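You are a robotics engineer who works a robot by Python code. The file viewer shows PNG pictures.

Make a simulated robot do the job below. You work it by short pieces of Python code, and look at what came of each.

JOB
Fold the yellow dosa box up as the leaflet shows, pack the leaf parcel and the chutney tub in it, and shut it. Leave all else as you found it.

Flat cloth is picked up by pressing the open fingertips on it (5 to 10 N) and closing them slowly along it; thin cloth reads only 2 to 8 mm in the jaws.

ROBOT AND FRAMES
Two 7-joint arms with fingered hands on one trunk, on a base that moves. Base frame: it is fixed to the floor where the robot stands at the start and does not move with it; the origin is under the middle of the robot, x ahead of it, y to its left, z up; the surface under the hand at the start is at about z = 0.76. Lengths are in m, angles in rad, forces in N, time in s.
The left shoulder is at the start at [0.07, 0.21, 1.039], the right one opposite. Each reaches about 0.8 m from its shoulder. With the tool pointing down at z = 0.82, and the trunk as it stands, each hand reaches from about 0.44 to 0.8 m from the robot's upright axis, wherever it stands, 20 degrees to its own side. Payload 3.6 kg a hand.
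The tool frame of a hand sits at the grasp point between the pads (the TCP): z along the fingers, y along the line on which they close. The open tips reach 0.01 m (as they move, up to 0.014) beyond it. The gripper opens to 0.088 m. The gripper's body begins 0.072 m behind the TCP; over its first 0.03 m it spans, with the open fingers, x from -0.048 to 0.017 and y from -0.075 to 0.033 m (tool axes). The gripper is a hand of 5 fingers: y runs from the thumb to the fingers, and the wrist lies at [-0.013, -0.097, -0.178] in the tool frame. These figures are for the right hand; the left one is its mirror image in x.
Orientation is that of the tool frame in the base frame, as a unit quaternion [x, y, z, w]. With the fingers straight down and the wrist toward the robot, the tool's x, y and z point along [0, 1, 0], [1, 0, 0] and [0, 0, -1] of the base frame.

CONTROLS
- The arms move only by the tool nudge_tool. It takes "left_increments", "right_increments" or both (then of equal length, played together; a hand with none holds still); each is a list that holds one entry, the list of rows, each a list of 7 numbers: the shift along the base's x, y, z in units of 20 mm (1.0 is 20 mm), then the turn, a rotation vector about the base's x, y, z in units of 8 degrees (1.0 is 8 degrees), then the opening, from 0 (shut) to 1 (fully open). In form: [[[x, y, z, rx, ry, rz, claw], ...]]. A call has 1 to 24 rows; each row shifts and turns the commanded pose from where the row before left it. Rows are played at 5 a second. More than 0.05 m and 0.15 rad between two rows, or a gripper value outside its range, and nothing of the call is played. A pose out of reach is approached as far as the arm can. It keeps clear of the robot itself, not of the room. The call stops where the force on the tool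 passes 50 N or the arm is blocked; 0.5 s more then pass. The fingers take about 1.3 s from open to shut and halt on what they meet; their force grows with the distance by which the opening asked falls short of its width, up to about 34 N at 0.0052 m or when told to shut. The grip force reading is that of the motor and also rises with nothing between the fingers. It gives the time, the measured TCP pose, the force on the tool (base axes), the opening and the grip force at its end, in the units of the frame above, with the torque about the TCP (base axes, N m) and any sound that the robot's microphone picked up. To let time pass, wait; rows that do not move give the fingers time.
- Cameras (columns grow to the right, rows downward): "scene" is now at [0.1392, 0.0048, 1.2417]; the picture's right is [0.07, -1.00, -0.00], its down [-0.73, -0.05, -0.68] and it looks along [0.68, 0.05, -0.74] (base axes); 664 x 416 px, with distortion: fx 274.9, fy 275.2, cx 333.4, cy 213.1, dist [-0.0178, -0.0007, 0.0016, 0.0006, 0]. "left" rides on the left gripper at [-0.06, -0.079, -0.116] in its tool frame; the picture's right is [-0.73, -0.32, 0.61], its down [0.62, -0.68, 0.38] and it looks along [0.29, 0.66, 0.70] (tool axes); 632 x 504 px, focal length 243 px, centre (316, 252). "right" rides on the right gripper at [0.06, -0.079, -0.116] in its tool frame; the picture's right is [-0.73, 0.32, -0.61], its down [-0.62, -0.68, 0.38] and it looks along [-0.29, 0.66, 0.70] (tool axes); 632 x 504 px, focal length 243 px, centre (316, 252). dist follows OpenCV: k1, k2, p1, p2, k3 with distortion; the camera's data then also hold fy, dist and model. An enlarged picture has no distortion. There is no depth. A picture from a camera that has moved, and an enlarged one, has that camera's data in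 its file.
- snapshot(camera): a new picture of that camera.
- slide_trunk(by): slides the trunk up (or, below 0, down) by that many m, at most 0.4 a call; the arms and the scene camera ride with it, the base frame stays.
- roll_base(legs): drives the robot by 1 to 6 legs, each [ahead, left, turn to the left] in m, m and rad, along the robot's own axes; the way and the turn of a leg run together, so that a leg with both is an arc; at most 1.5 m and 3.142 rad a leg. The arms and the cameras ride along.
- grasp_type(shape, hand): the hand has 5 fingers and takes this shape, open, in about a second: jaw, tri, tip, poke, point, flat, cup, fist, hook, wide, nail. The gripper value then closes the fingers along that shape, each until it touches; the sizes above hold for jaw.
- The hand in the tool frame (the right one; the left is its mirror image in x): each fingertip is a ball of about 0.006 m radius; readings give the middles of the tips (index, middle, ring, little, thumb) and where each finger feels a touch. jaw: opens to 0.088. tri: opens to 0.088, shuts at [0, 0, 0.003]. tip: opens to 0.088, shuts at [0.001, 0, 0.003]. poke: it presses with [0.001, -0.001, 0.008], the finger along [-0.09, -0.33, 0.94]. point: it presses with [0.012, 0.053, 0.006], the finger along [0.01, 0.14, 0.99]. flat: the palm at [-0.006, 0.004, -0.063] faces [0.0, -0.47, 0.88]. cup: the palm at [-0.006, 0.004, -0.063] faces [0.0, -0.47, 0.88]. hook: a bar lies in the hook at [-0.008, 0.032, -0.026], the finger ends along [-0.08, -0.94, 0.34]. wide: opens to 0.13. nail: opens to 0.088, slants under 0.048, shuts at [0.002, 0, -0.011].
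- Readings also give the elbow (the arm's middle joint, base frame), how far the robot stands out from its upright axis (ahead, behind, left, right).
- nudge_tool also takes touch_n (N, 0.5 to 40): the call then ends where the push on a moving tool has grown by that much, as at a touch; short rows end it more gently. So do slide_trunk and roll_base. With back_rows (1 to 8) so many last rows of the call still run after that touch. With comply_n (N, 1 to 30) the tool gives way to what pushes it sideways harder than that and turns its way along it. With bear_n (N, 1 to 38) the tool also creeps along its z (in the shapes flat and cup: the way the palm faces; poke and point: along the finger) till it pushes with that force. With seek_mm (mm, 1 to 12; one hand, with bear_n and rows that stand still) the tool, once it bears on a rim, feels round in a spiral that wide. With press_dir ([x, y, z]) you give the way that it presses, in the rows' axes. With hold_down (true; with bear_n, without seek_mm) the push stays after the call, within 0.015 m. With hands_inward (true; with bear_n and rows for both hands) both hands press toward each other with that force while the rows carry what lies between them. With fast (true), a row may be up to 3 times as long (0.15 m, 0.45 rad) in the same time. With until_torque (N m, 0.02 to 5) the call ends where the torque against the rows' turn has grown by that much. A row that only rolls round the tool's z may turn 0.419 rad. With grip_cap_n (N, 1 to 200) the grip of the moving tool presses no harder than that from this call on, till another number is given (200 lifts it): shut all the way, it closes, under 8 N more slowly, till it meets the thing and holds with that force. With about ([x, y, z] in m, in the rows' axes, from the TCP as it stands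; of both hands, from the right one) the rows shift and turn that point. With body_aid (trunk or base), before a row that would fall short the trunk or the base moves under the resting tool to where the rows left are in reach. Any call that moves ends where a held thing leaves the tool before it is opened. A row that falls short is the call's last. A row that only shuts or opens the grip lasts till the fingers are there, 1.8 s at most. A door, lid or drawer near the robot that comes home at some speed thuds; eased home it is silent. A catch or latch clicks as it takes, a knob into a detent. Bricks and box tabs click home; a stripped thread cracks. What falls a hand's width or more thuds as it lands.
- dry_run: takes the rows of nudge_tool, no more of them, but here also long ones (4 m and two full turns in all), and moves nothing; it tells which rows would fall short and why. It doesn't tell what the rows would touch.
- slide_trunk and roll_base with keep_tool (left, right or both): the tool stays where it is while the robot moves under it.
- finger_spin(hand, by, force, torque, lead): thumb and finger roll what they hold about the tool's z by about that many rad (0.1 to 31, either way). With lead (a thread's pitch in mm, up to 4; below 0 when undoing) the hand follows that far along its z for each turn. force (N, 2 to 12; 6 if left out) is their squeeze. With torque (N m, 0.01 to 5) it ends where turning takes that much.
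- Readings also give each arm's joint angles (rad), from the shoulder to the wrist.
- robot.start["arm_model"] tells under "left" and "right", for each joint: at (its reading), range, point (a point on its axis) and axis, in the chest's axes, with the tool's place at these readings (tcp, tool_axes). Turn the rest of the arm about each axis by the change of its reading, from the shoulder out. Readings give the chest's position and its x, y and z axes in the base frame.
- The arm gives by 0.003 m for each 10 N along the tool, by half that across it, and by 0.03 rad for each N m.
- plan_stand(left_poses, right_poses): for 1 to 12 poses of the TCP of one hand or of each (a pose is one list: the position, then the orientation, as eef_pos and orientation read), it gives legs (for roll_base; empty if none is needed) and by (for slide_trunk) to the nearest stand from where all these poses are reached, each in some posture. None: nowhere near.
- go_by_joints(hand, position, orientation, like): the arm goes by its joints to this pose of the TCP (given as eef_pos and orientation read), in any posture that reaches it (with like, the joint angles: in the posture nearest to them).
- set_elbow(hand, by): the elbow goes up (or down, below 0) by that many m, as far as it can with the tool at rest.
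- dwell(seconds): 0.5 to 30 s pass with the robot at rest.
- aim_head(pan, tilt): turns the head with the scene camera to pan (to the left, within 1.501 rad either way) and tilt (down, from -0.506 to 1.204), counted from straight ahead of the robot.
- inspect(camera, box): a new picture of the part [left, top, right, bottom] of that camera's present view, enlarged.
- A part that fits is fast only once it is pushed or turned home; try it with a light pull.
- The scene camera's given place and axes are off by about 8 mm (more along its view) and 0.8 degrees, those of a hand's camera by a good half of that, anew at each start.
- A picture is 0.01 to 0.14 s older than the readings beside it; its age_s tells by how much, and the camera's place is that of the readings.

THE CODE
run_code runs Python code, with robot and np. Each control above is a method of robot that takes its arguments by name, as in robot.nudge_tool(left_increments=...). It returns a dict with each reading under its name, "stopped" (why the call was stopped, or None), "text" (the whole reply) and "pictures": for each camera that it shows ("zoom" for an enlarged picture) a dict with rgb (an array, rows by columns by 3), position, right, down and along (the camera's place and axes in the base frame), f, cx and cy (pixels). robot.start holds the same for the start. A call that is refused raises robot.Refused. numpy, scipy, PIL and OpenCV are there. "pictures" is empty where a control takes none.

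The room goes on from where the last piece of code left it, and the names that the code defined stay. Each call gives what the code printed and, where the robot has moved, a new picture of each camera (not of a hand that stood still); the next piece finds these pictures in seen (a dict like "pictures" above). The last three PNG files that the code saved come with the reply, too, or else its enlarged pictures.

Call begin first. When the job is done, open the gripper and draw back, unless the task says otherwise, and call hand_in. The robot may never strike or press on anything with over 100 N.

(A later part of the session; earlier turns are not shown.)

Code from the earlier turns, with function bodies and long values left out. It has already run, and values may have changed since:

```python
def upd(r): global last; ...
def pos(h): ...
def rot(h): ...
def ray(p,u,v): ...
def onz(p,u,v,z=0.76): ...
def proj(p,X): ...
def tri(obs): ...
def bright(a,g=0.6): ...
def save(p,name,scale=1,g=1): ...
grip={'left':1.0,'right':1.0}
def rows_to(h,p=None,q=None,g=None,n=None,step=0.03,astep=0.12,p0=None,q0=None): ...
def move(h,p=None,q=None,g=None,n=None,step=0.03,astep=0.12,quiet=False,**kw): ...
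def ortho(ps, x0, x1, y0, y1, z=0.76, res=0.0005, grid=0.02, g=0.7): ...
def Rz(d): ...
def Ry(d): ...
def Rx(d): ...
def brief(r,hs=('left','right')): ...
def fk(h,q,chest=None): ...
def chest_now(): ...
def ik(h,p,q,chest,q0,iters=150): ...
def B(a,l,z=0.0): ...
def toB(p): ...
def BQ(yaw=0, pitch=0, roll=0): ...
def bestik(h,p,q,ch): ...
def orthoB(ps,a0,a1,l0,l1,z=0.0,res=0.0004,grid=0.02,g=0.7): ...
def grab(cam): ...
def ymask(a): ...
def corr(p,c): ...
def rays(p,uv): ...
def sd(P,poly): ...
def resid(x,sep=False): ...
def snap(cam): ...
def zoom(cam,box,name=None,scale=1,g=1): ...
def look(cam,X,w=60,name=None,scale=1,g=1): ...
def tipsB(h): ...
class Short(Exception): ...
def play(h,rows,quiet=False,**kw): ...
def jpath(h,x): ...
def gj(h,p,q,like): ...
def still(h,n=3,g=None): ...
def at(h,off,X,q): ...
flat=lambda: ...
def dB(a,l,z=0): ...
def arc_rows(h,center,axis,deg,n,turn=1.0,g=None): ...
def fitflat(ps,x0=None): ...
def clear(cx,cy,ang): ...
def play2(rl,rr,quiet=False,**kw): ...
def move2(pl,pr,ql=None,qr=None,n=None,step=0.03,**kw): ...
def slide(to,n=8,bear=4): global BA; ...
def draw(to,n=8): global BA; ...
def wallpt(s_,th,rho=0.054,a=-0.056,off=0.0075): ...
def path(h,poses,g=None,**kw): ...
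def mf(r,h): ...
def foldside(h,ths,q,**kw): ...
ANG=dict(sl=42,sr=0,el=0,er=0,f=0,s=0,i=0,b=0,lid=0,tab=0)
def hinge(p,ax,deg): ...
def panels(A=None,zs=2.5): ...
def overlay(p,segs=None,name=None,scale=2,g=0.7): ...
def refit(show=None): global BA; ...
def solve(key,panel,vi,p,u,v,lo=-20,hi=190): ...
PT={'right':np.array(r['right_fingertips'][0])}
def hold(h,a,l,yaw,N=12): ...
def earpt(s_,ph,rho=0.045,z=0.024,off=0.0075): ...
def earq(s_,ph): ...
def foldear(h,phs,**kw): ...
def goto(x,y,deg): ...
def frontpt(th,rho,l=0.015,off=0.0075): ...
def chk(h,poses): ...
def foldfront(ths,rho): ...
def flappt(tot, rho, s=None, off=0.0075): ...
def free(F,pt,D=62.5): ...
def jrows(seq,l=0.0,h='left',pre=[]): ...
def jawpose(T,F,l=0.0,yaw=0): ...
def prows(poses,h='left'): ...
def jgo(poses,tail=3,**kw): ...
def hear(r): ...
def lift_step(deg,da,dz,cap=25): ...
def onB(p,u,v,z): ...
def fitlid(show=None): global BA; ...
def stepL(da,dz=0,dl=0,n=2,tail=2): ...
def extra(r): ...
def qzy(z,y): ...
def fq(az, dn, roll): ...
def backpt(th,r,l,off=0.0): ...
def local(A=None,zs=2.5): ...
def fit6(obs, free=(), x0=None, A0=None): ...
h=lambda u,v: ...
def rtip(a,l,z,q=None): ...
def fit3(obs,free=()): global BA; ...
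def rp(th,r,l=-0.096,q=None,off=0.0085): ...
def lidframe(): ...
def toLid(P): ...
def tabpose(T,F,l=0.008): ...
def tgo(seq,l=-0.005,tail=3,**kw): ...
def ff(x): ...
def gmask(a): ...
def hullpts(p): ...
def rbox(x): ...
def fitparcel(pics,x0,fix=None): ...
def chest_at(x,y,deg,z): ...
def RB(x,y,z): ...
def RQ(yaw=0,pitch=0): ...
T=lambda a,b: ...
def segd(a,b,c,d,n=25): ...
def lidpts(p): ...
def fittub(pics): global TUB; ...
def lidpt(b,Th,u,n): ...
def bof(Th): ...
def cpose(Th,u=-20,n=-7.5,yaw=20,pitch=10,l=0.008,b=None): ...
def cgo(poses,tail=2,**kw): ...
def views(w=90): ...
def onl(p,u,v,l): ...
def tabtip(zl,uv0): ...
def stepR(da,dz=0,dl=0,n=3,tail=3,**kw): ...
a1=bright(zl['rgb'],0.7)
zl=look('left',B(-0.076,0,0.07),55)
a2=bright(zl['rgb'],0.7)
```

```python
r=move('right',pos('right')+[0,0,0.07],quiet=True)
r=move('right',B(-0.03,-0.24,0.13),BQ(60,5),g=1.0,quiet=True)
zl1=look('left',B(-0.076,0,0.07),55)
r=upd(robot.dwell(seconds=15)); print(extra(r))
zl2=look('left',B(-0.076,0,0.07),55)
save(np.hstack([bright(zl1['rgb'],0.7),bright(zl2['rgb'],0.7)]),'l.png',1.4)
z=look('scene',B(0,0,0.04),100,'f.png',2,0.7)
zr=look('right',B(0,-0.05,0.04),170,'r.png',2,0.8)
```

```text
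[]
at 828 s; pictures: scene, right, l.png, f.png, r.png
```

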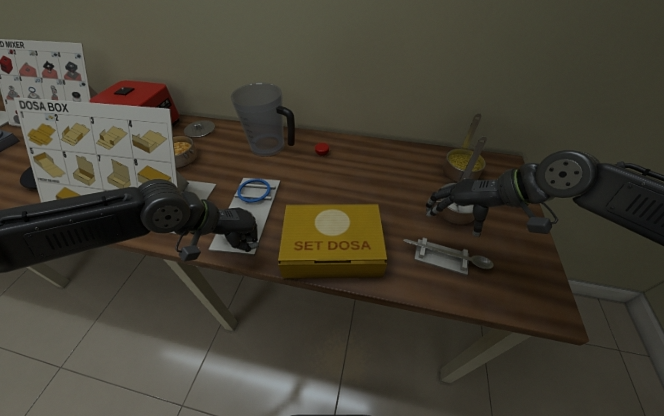

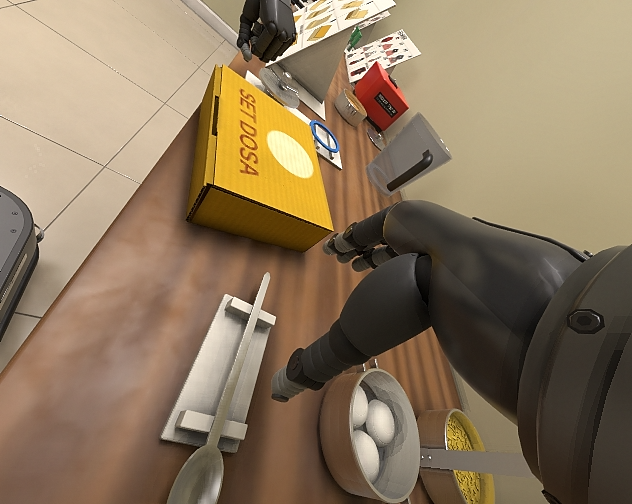

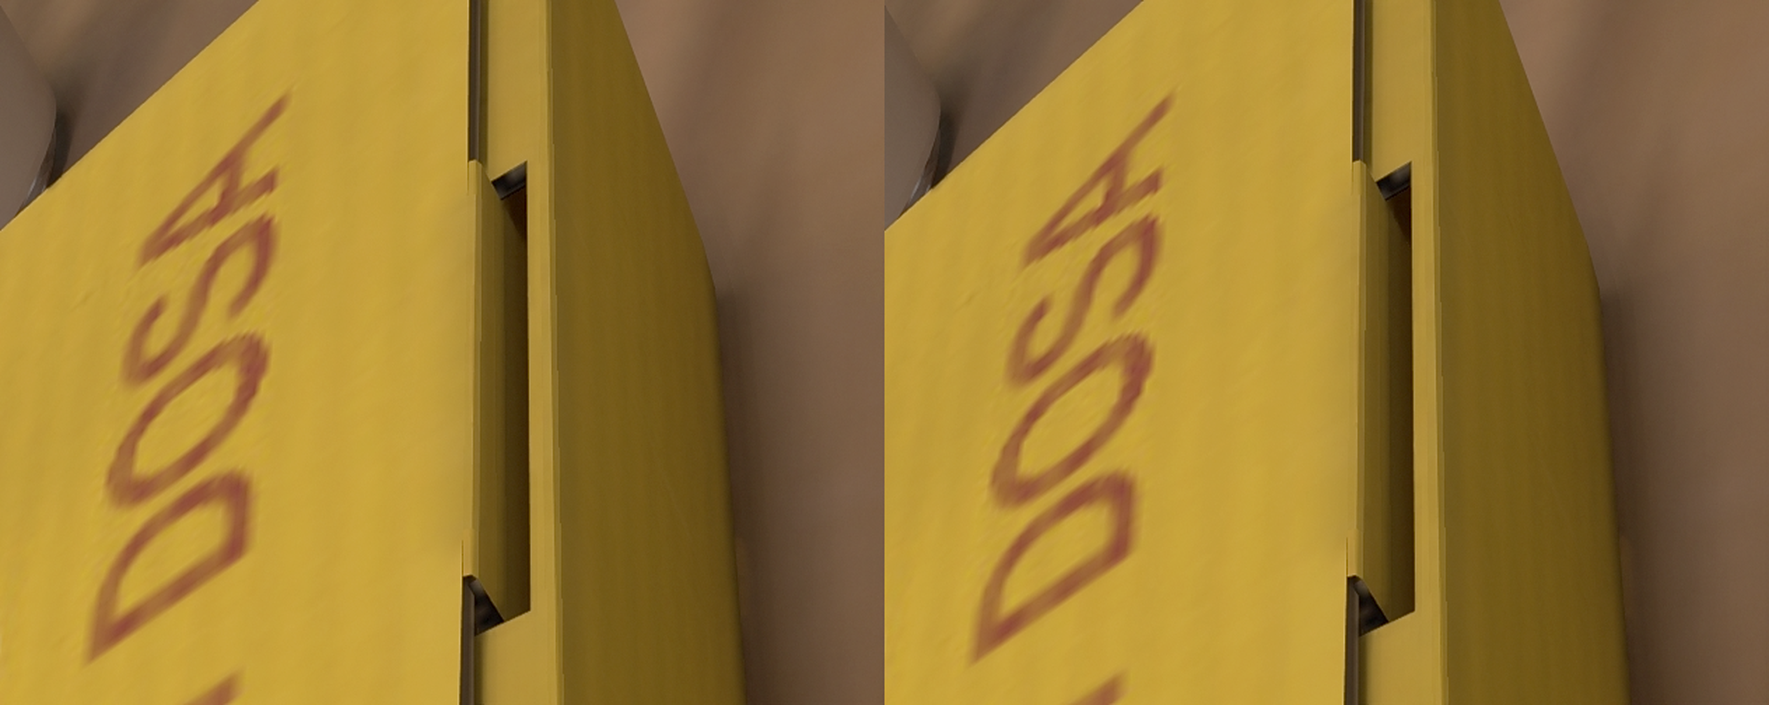

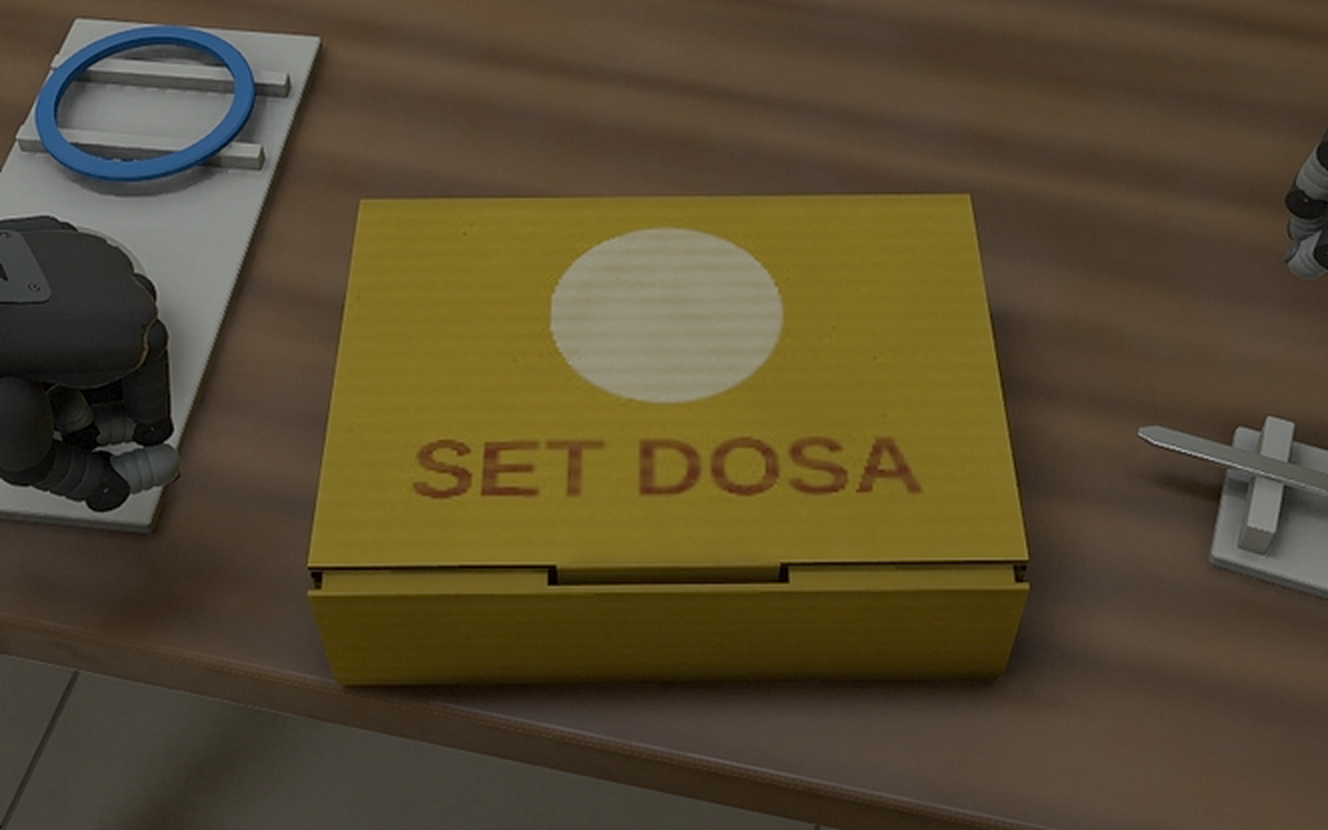

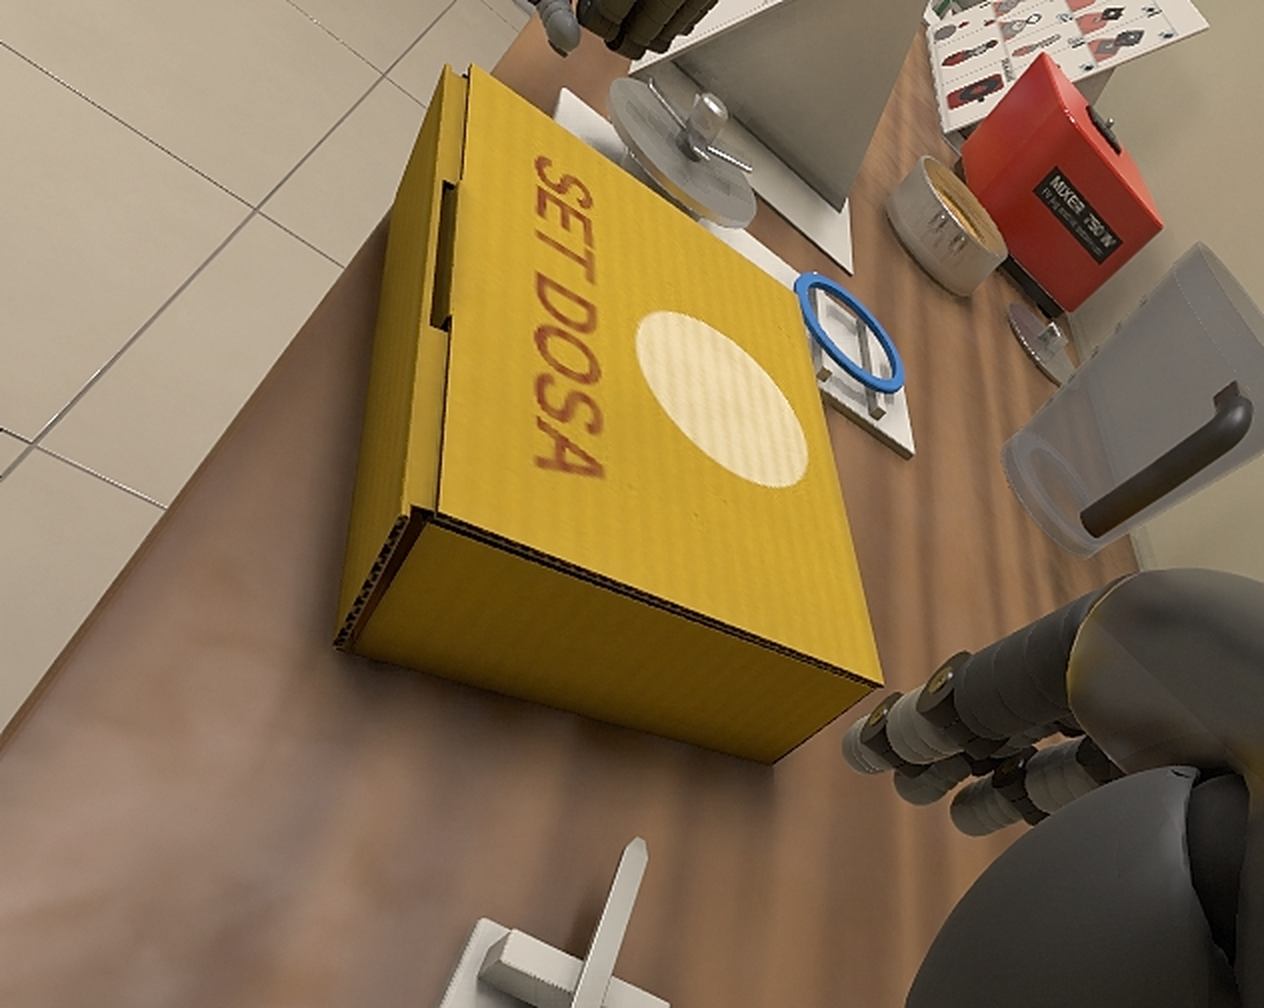

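```python
r=move('left',B(-0.06,0.20,0.17),quiet=True)
r=move('left',RB(0.38,0.40,1.0),RQ(-30),quiet=True)
r=upd(robot.grasp_type(shape='point',hand='right')); grip['right']=1
qp=BQ(45,15)
pp_=lambda a,z,l=-0.012: (at('right',PT['right'],B(a,l,z),qp),qp)
poses=[pp_(-0.105,0.15,-0.05),pp_(-0.105,0.10),pp_(-0.105,0.03),pp_(-0.05,0.03)]
chk('right',poses)
rows=[];pp,qq=pos('right'),rot('right')
for p_,q_ in poses: rows+=rows_to('right',p_,q_,None,None,step=0.03,p0=pp,q0=qq); pp,qq=p_,q_
print(len(rows),robot.dry_run(right_increments=[rows[:24]])['text'])
```

```text
[-0.133 -0.094  0.134] [ 1.27  1.21 -1.57  2.51  0.65 -0.79  0.85] 0.0190 0.00 [ 0.26 -0.44  1.07]
   [-0.133 -0.056  0.084] [ 1.06  1.02 -1.54  2.47  0.39 -0.87  0.95] 0.0000 0.05 [ 0.28 -0.41  1.02]
   [-0.133 -0.056  0.014] [ 0.82  0.98 -1.51  2.32  0.18 -0.76  0.93] 0.0000 0.19 [ 0.26 -0.4   0.98]
   [-0.078 -0.056  0.014] [ 0.88  0.92 -1.46  2.15  0.37 -0.68  0.8 ] 0.0000 0.36 [ 0.28 -0.39  0.98]
15 right hand would fall short: row 7 (row 7: joint 4 at its end (1 is at the shoulder); short by 0.014 m and 0.017 rad; another posture of the arm reaches the last pose; with body_aid the robot looks for a place from which the rows are in reach)
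right fingertips at the last pose, as now bent (base frame): [[0.444, 0.061, 0.791], [0.419, -0.008, 0.82], [0.427, -0.018, 0.819], [0.436, -0.026, 0.823], [0.422, 0.036, 0.804]]
at 833 s; pictures: scene, right, left
```

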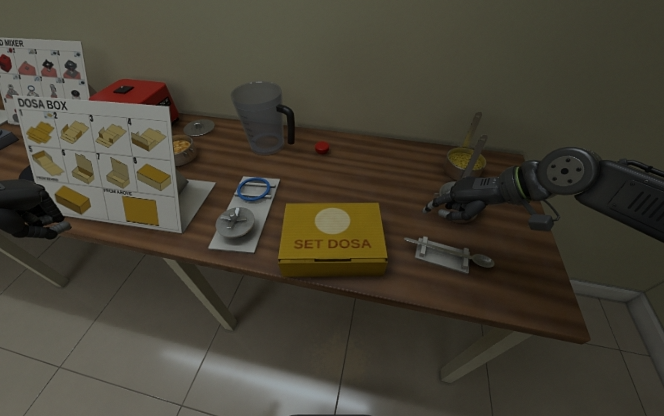

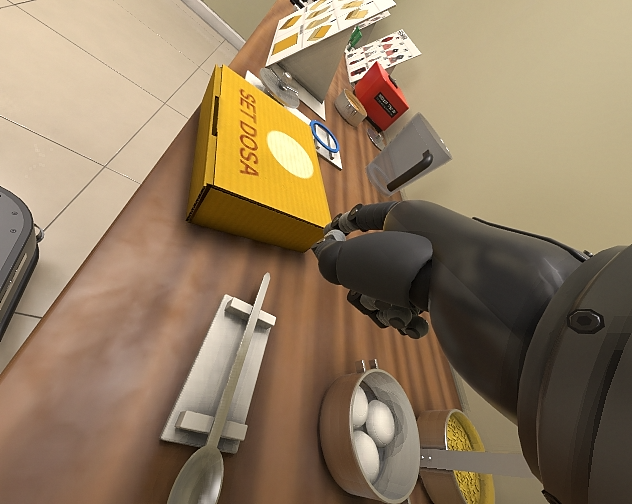

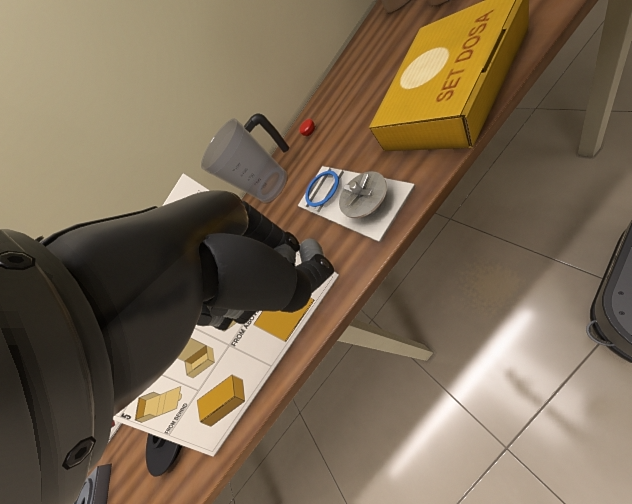

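```python
r=move('right',pos('right')+[0,0,0.03],quiet=True)
r=upd(robot.roll_base(legs=[[-0.12,0,0]])); print(r['stopped'],r['robot x, y, heading'],toB(pos('right')))
qp=BQ(12,18)
pp_=lambda a,z,l=-0.010: (at('right',PT['right'],B(a,l,z),qp),qp)
poses=[pp_(-0.115,0.13,-0.03),pp_(-0.115,0.09),pp_(-0.108,0.032)]
chk('right',poses+[pp_(-0.05,0.032)])
rows=[];pp,qq=pos('right'),rot('right')
for p_,q_ in poses+[pp_(-0.05,0.032)]: rows+=rows_to('right',p_,q_,None,None,step=0.03,p0=pp,q0=qq); pp,qq=p_,q_
d=robot.dry_run(right_increments=[rows[:24]])['text']; print(len(rows),d[:300])
if 'every row' in d:
    r=path('right',poses); brief(r,('right',)); print(tipsB('right').round(0))
    z=look('scene',B(-0.03,0,0.04),100); ANG.update(b=90,lid=90); overlay(z,None,'f.png',2)
```

```text
None [-0.1354, -0.0097, 0.16] [-0.1472 -0.2431  0.1608]
   [-0.162 -0.052  0.112] [ 1.27  0.73 -1.62  2.3   0.28 -1.39  1.49] 0.0000 0.02 [ 0.23 -0.35  1.03]
   [-0.162 -0.032  0.072] [ 1.17  0.65 -1.65  2.21  0.16 -1.38  1.51] 0.0000 0.03 [ 0.23 -0.33  1.  ]
   [-0.155 -0.032  0.014] [ 0.96  0.63 -1.58  2.07 -0.01 -1.28  1.46] 0.0000 0.14 [ 0.21 -0.33  0.96]
   [-0.097 -0.032  0.014] [ 0.96  0.58 -1.48  1.88  0.08 -1.13  1.35] 0.0000 0.28 [ 0.21 -0.32  0.95]
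14 every row is in reach
right fingertips at the last pose, as now bent (base frame): [[0.44, 0.059, 0.794], [0.381, 0.015, 0.821], [0.383, 0.002, 0.825], [0.385, -0.008, 0.828], [0.409, 0.05, 0.807]]
t=840.1 stop=None
 right p=[0.3416 0.0221 0.7772] q=[0.558 0.815 0.128 0.093] F=[0.2, -0.4, 0.4] w=0.0001 gf=0.1
[[-111.  -10.   31.]
 [-176.  -44.   59.]
 [-176.  -58.   64.]
 [-175.  -68.   66.]
 [-143.  -14.   45.]]
at 840 s; pictures: scene, right, left, f.png
```

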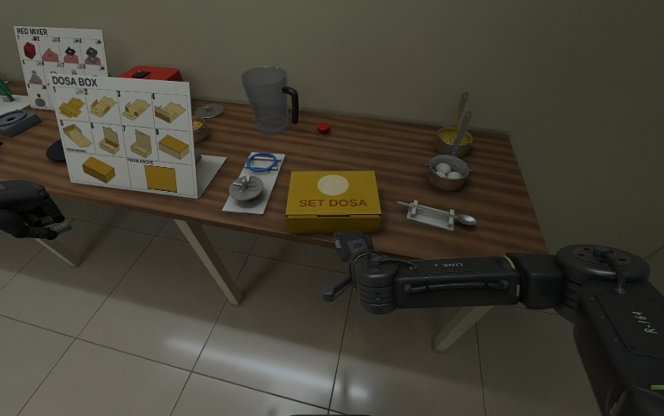

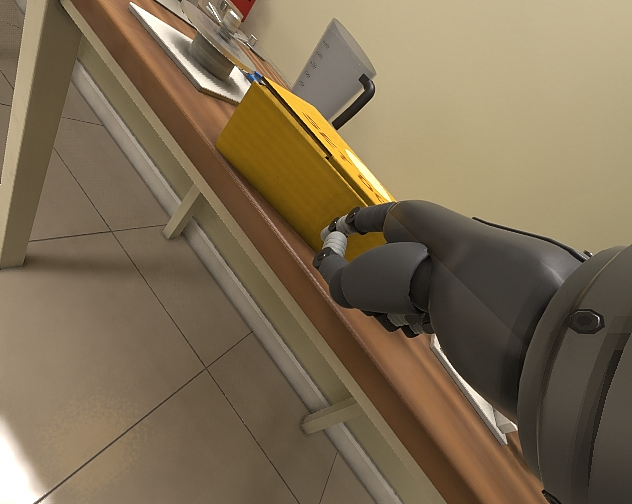

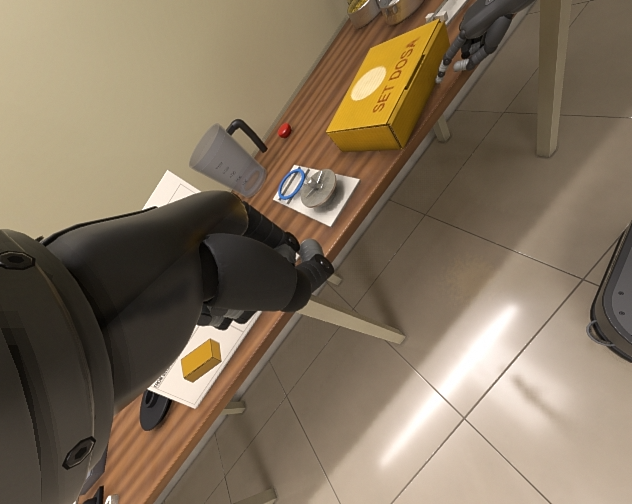

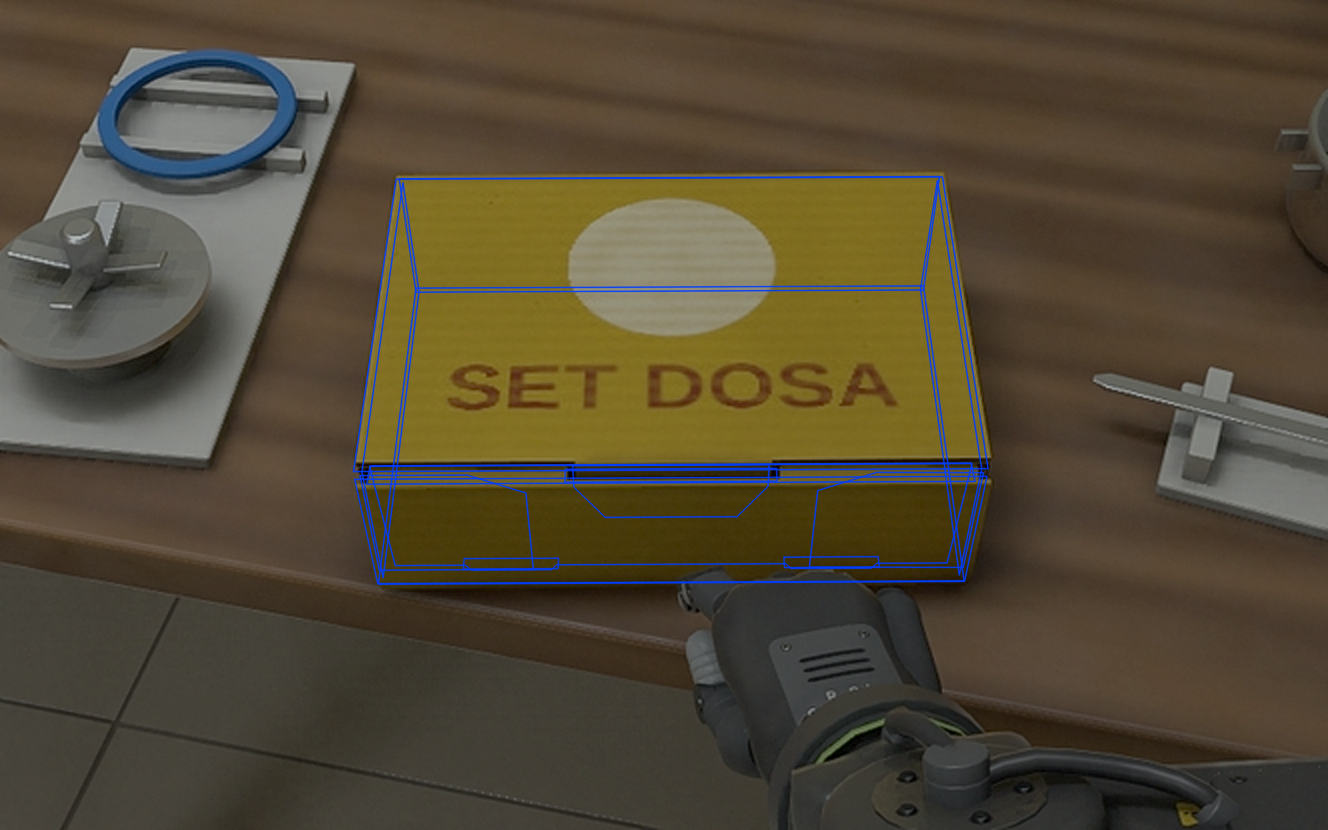

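```python
r=move('right',*pp_(-0.054,0.032,-0.012),step=0.006,touch_n=5); print(extra(r))
r=move('right',*pp_(-0.11,0.04),quiet=True)
rows=rows_to('right',RB(0.42,-0.30,1.0),RQ(25)); d=robot.dry_run(right_increments=[rows])['text']; print(d[:200])
r=move('right',*pp_(-0.11,0.11),quiet=True)
if 'every row' in d: r=move('right',RB(0.42,-0.30,1.0),RQ(25),quiet=True)
r=upd(robot.grasp_type(shape='jaw',hand='right')); r=upd(robot.grasp_type(shape='jaw',hand='left')); grip['left']=grip['right']=1
r=upd(robot.dwell(seconds=5)); print(extra(r),r['left_grip_width'],r['right_grip_width'],pos('left'),pos('right'))
z=look('scene',B(0.03,0,0.04),90,'f.png',2,0.7)
p=snap('scene'); save(p,'s.png',2,0.7)
save(robot.start['pictures']['scene']['rgb'],'s0.png',2,0.7)
```

```text
t=842.9 stop=None
 right p=[0.397  0.0286 0.7742] q=[0.56  0.814 0.129 0.089] F=[-1.4, -0.3, -0.6] w=0.0001 gf=0.0
  | right_touch: [[0.0085, 0.0589, 0.0038], -, -, -, -]
[]
every row is in reach
right fingertips at the last pose, as now bent (base frame): [[0.363, -0.201, 0.999], [0.325, -0.25, 1.046], [0.33, -0.262, 1.051], [0.336, -0.27, 1.054], [0.338, -0.213, 1.021]]
[] 0.0825 0.0832 [0.1682 0.4372 0.9988] [ 0.3261 -0.2388  1.0029]
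at 854 s; pictures: scene, right, left, f.png, s.png, s0.png
```

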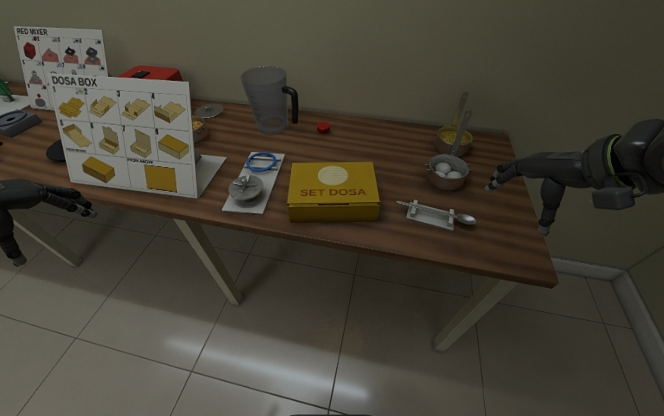

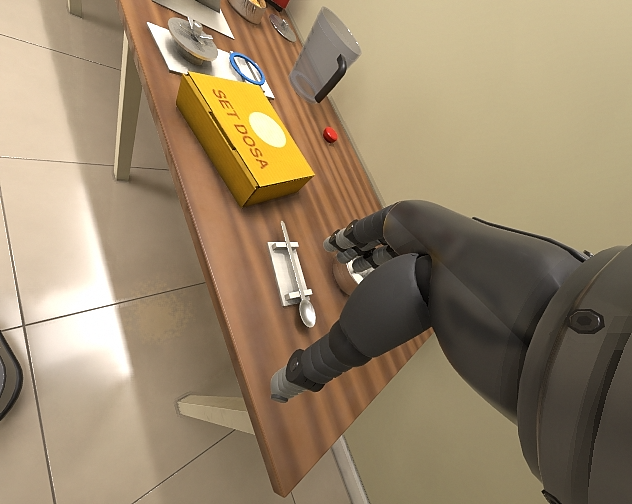

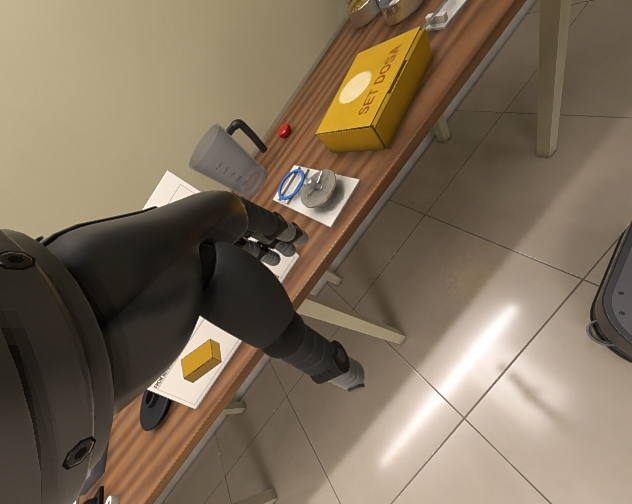

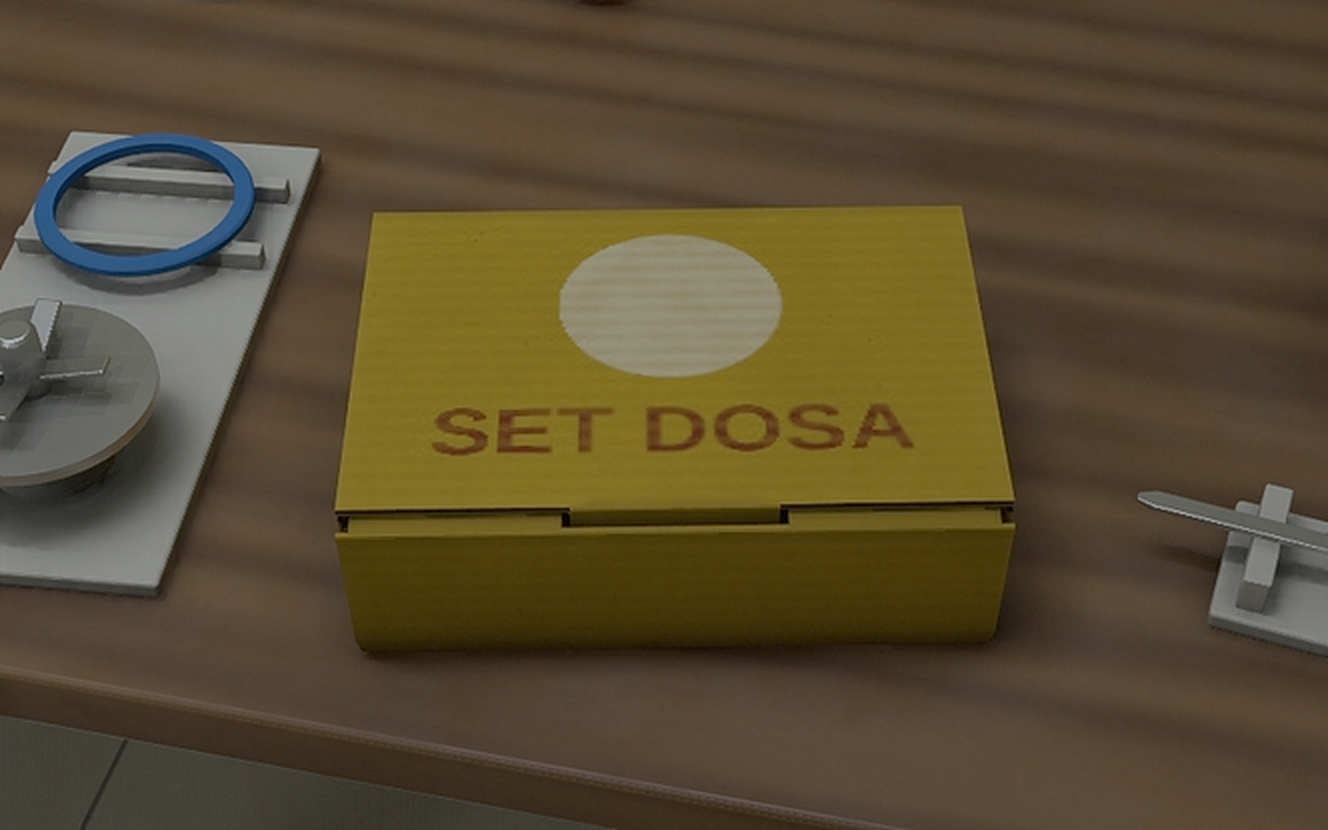

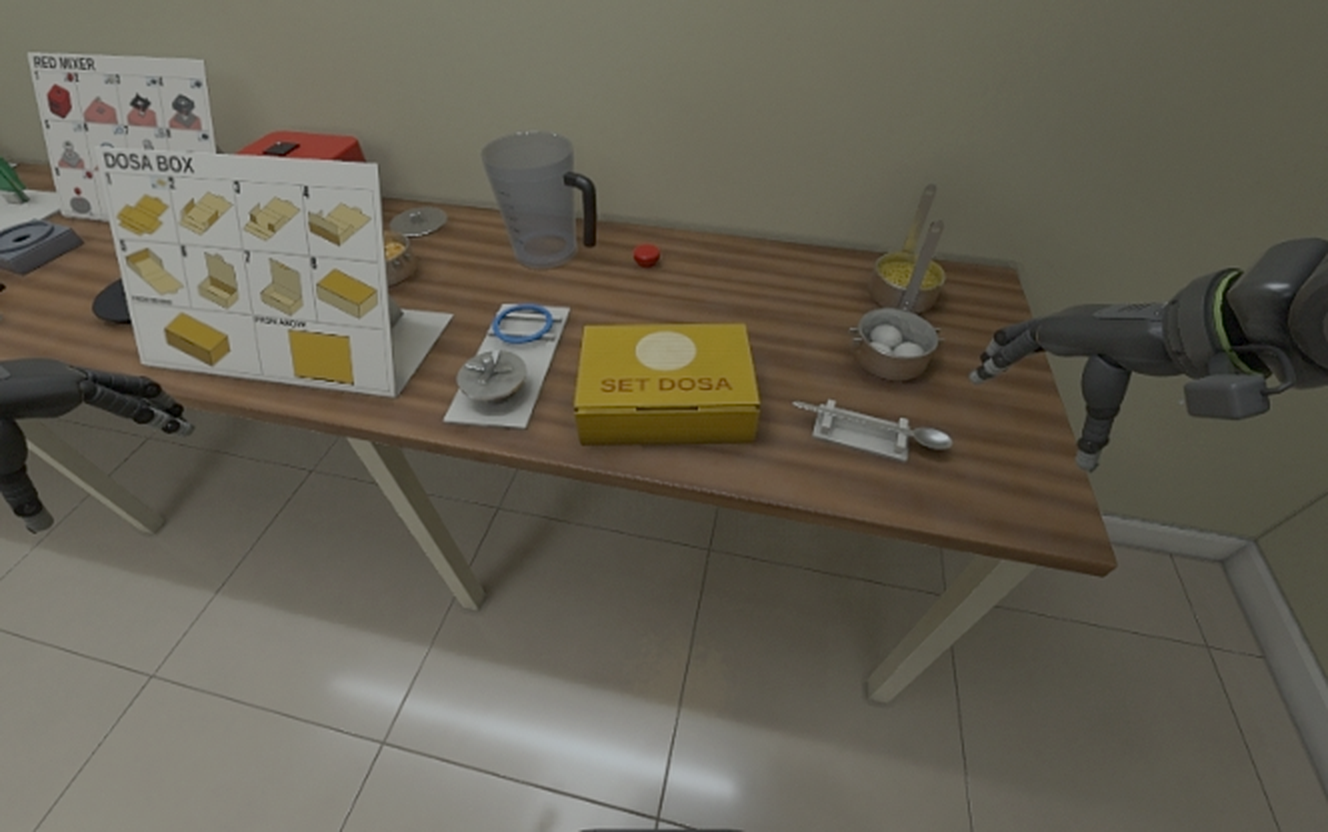

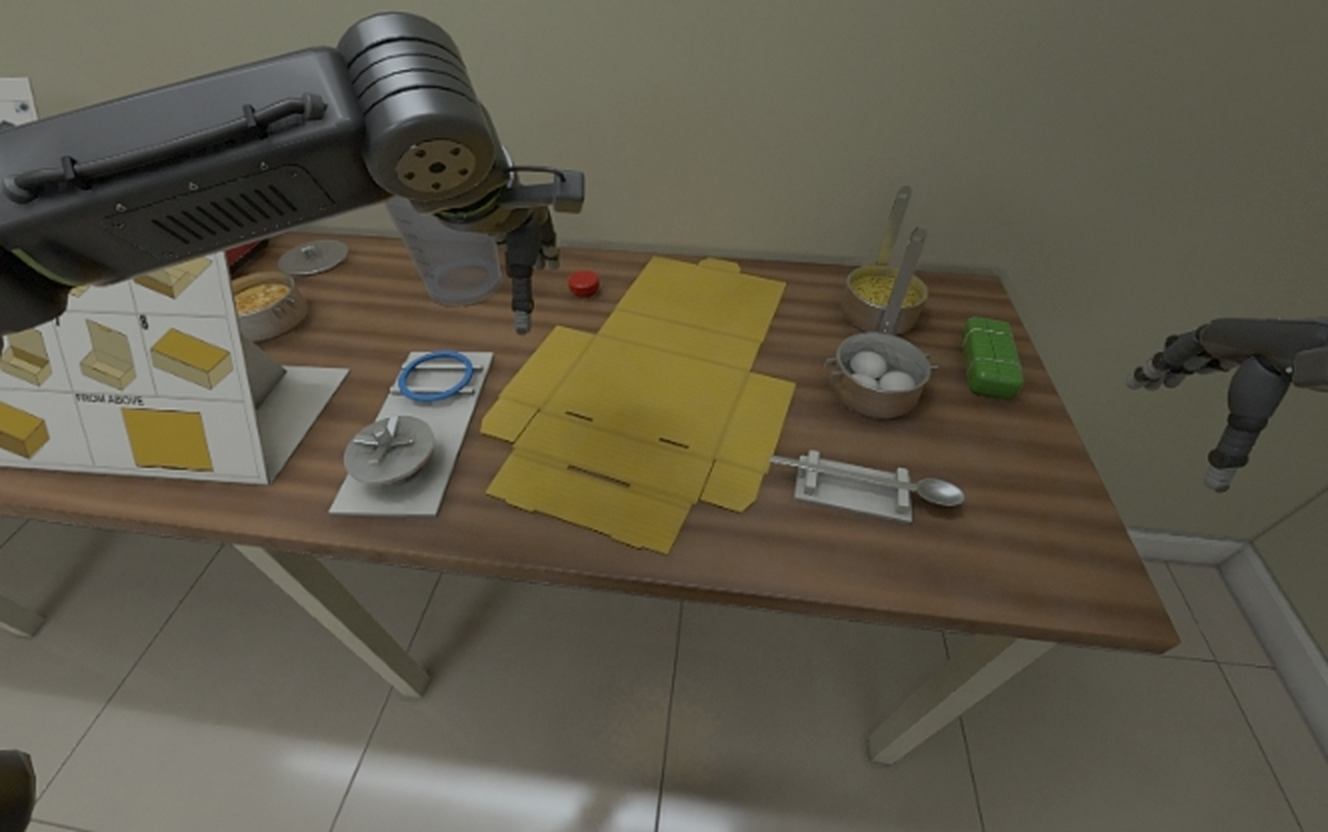

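Request:
hand_in()

```text
Handed in.
```

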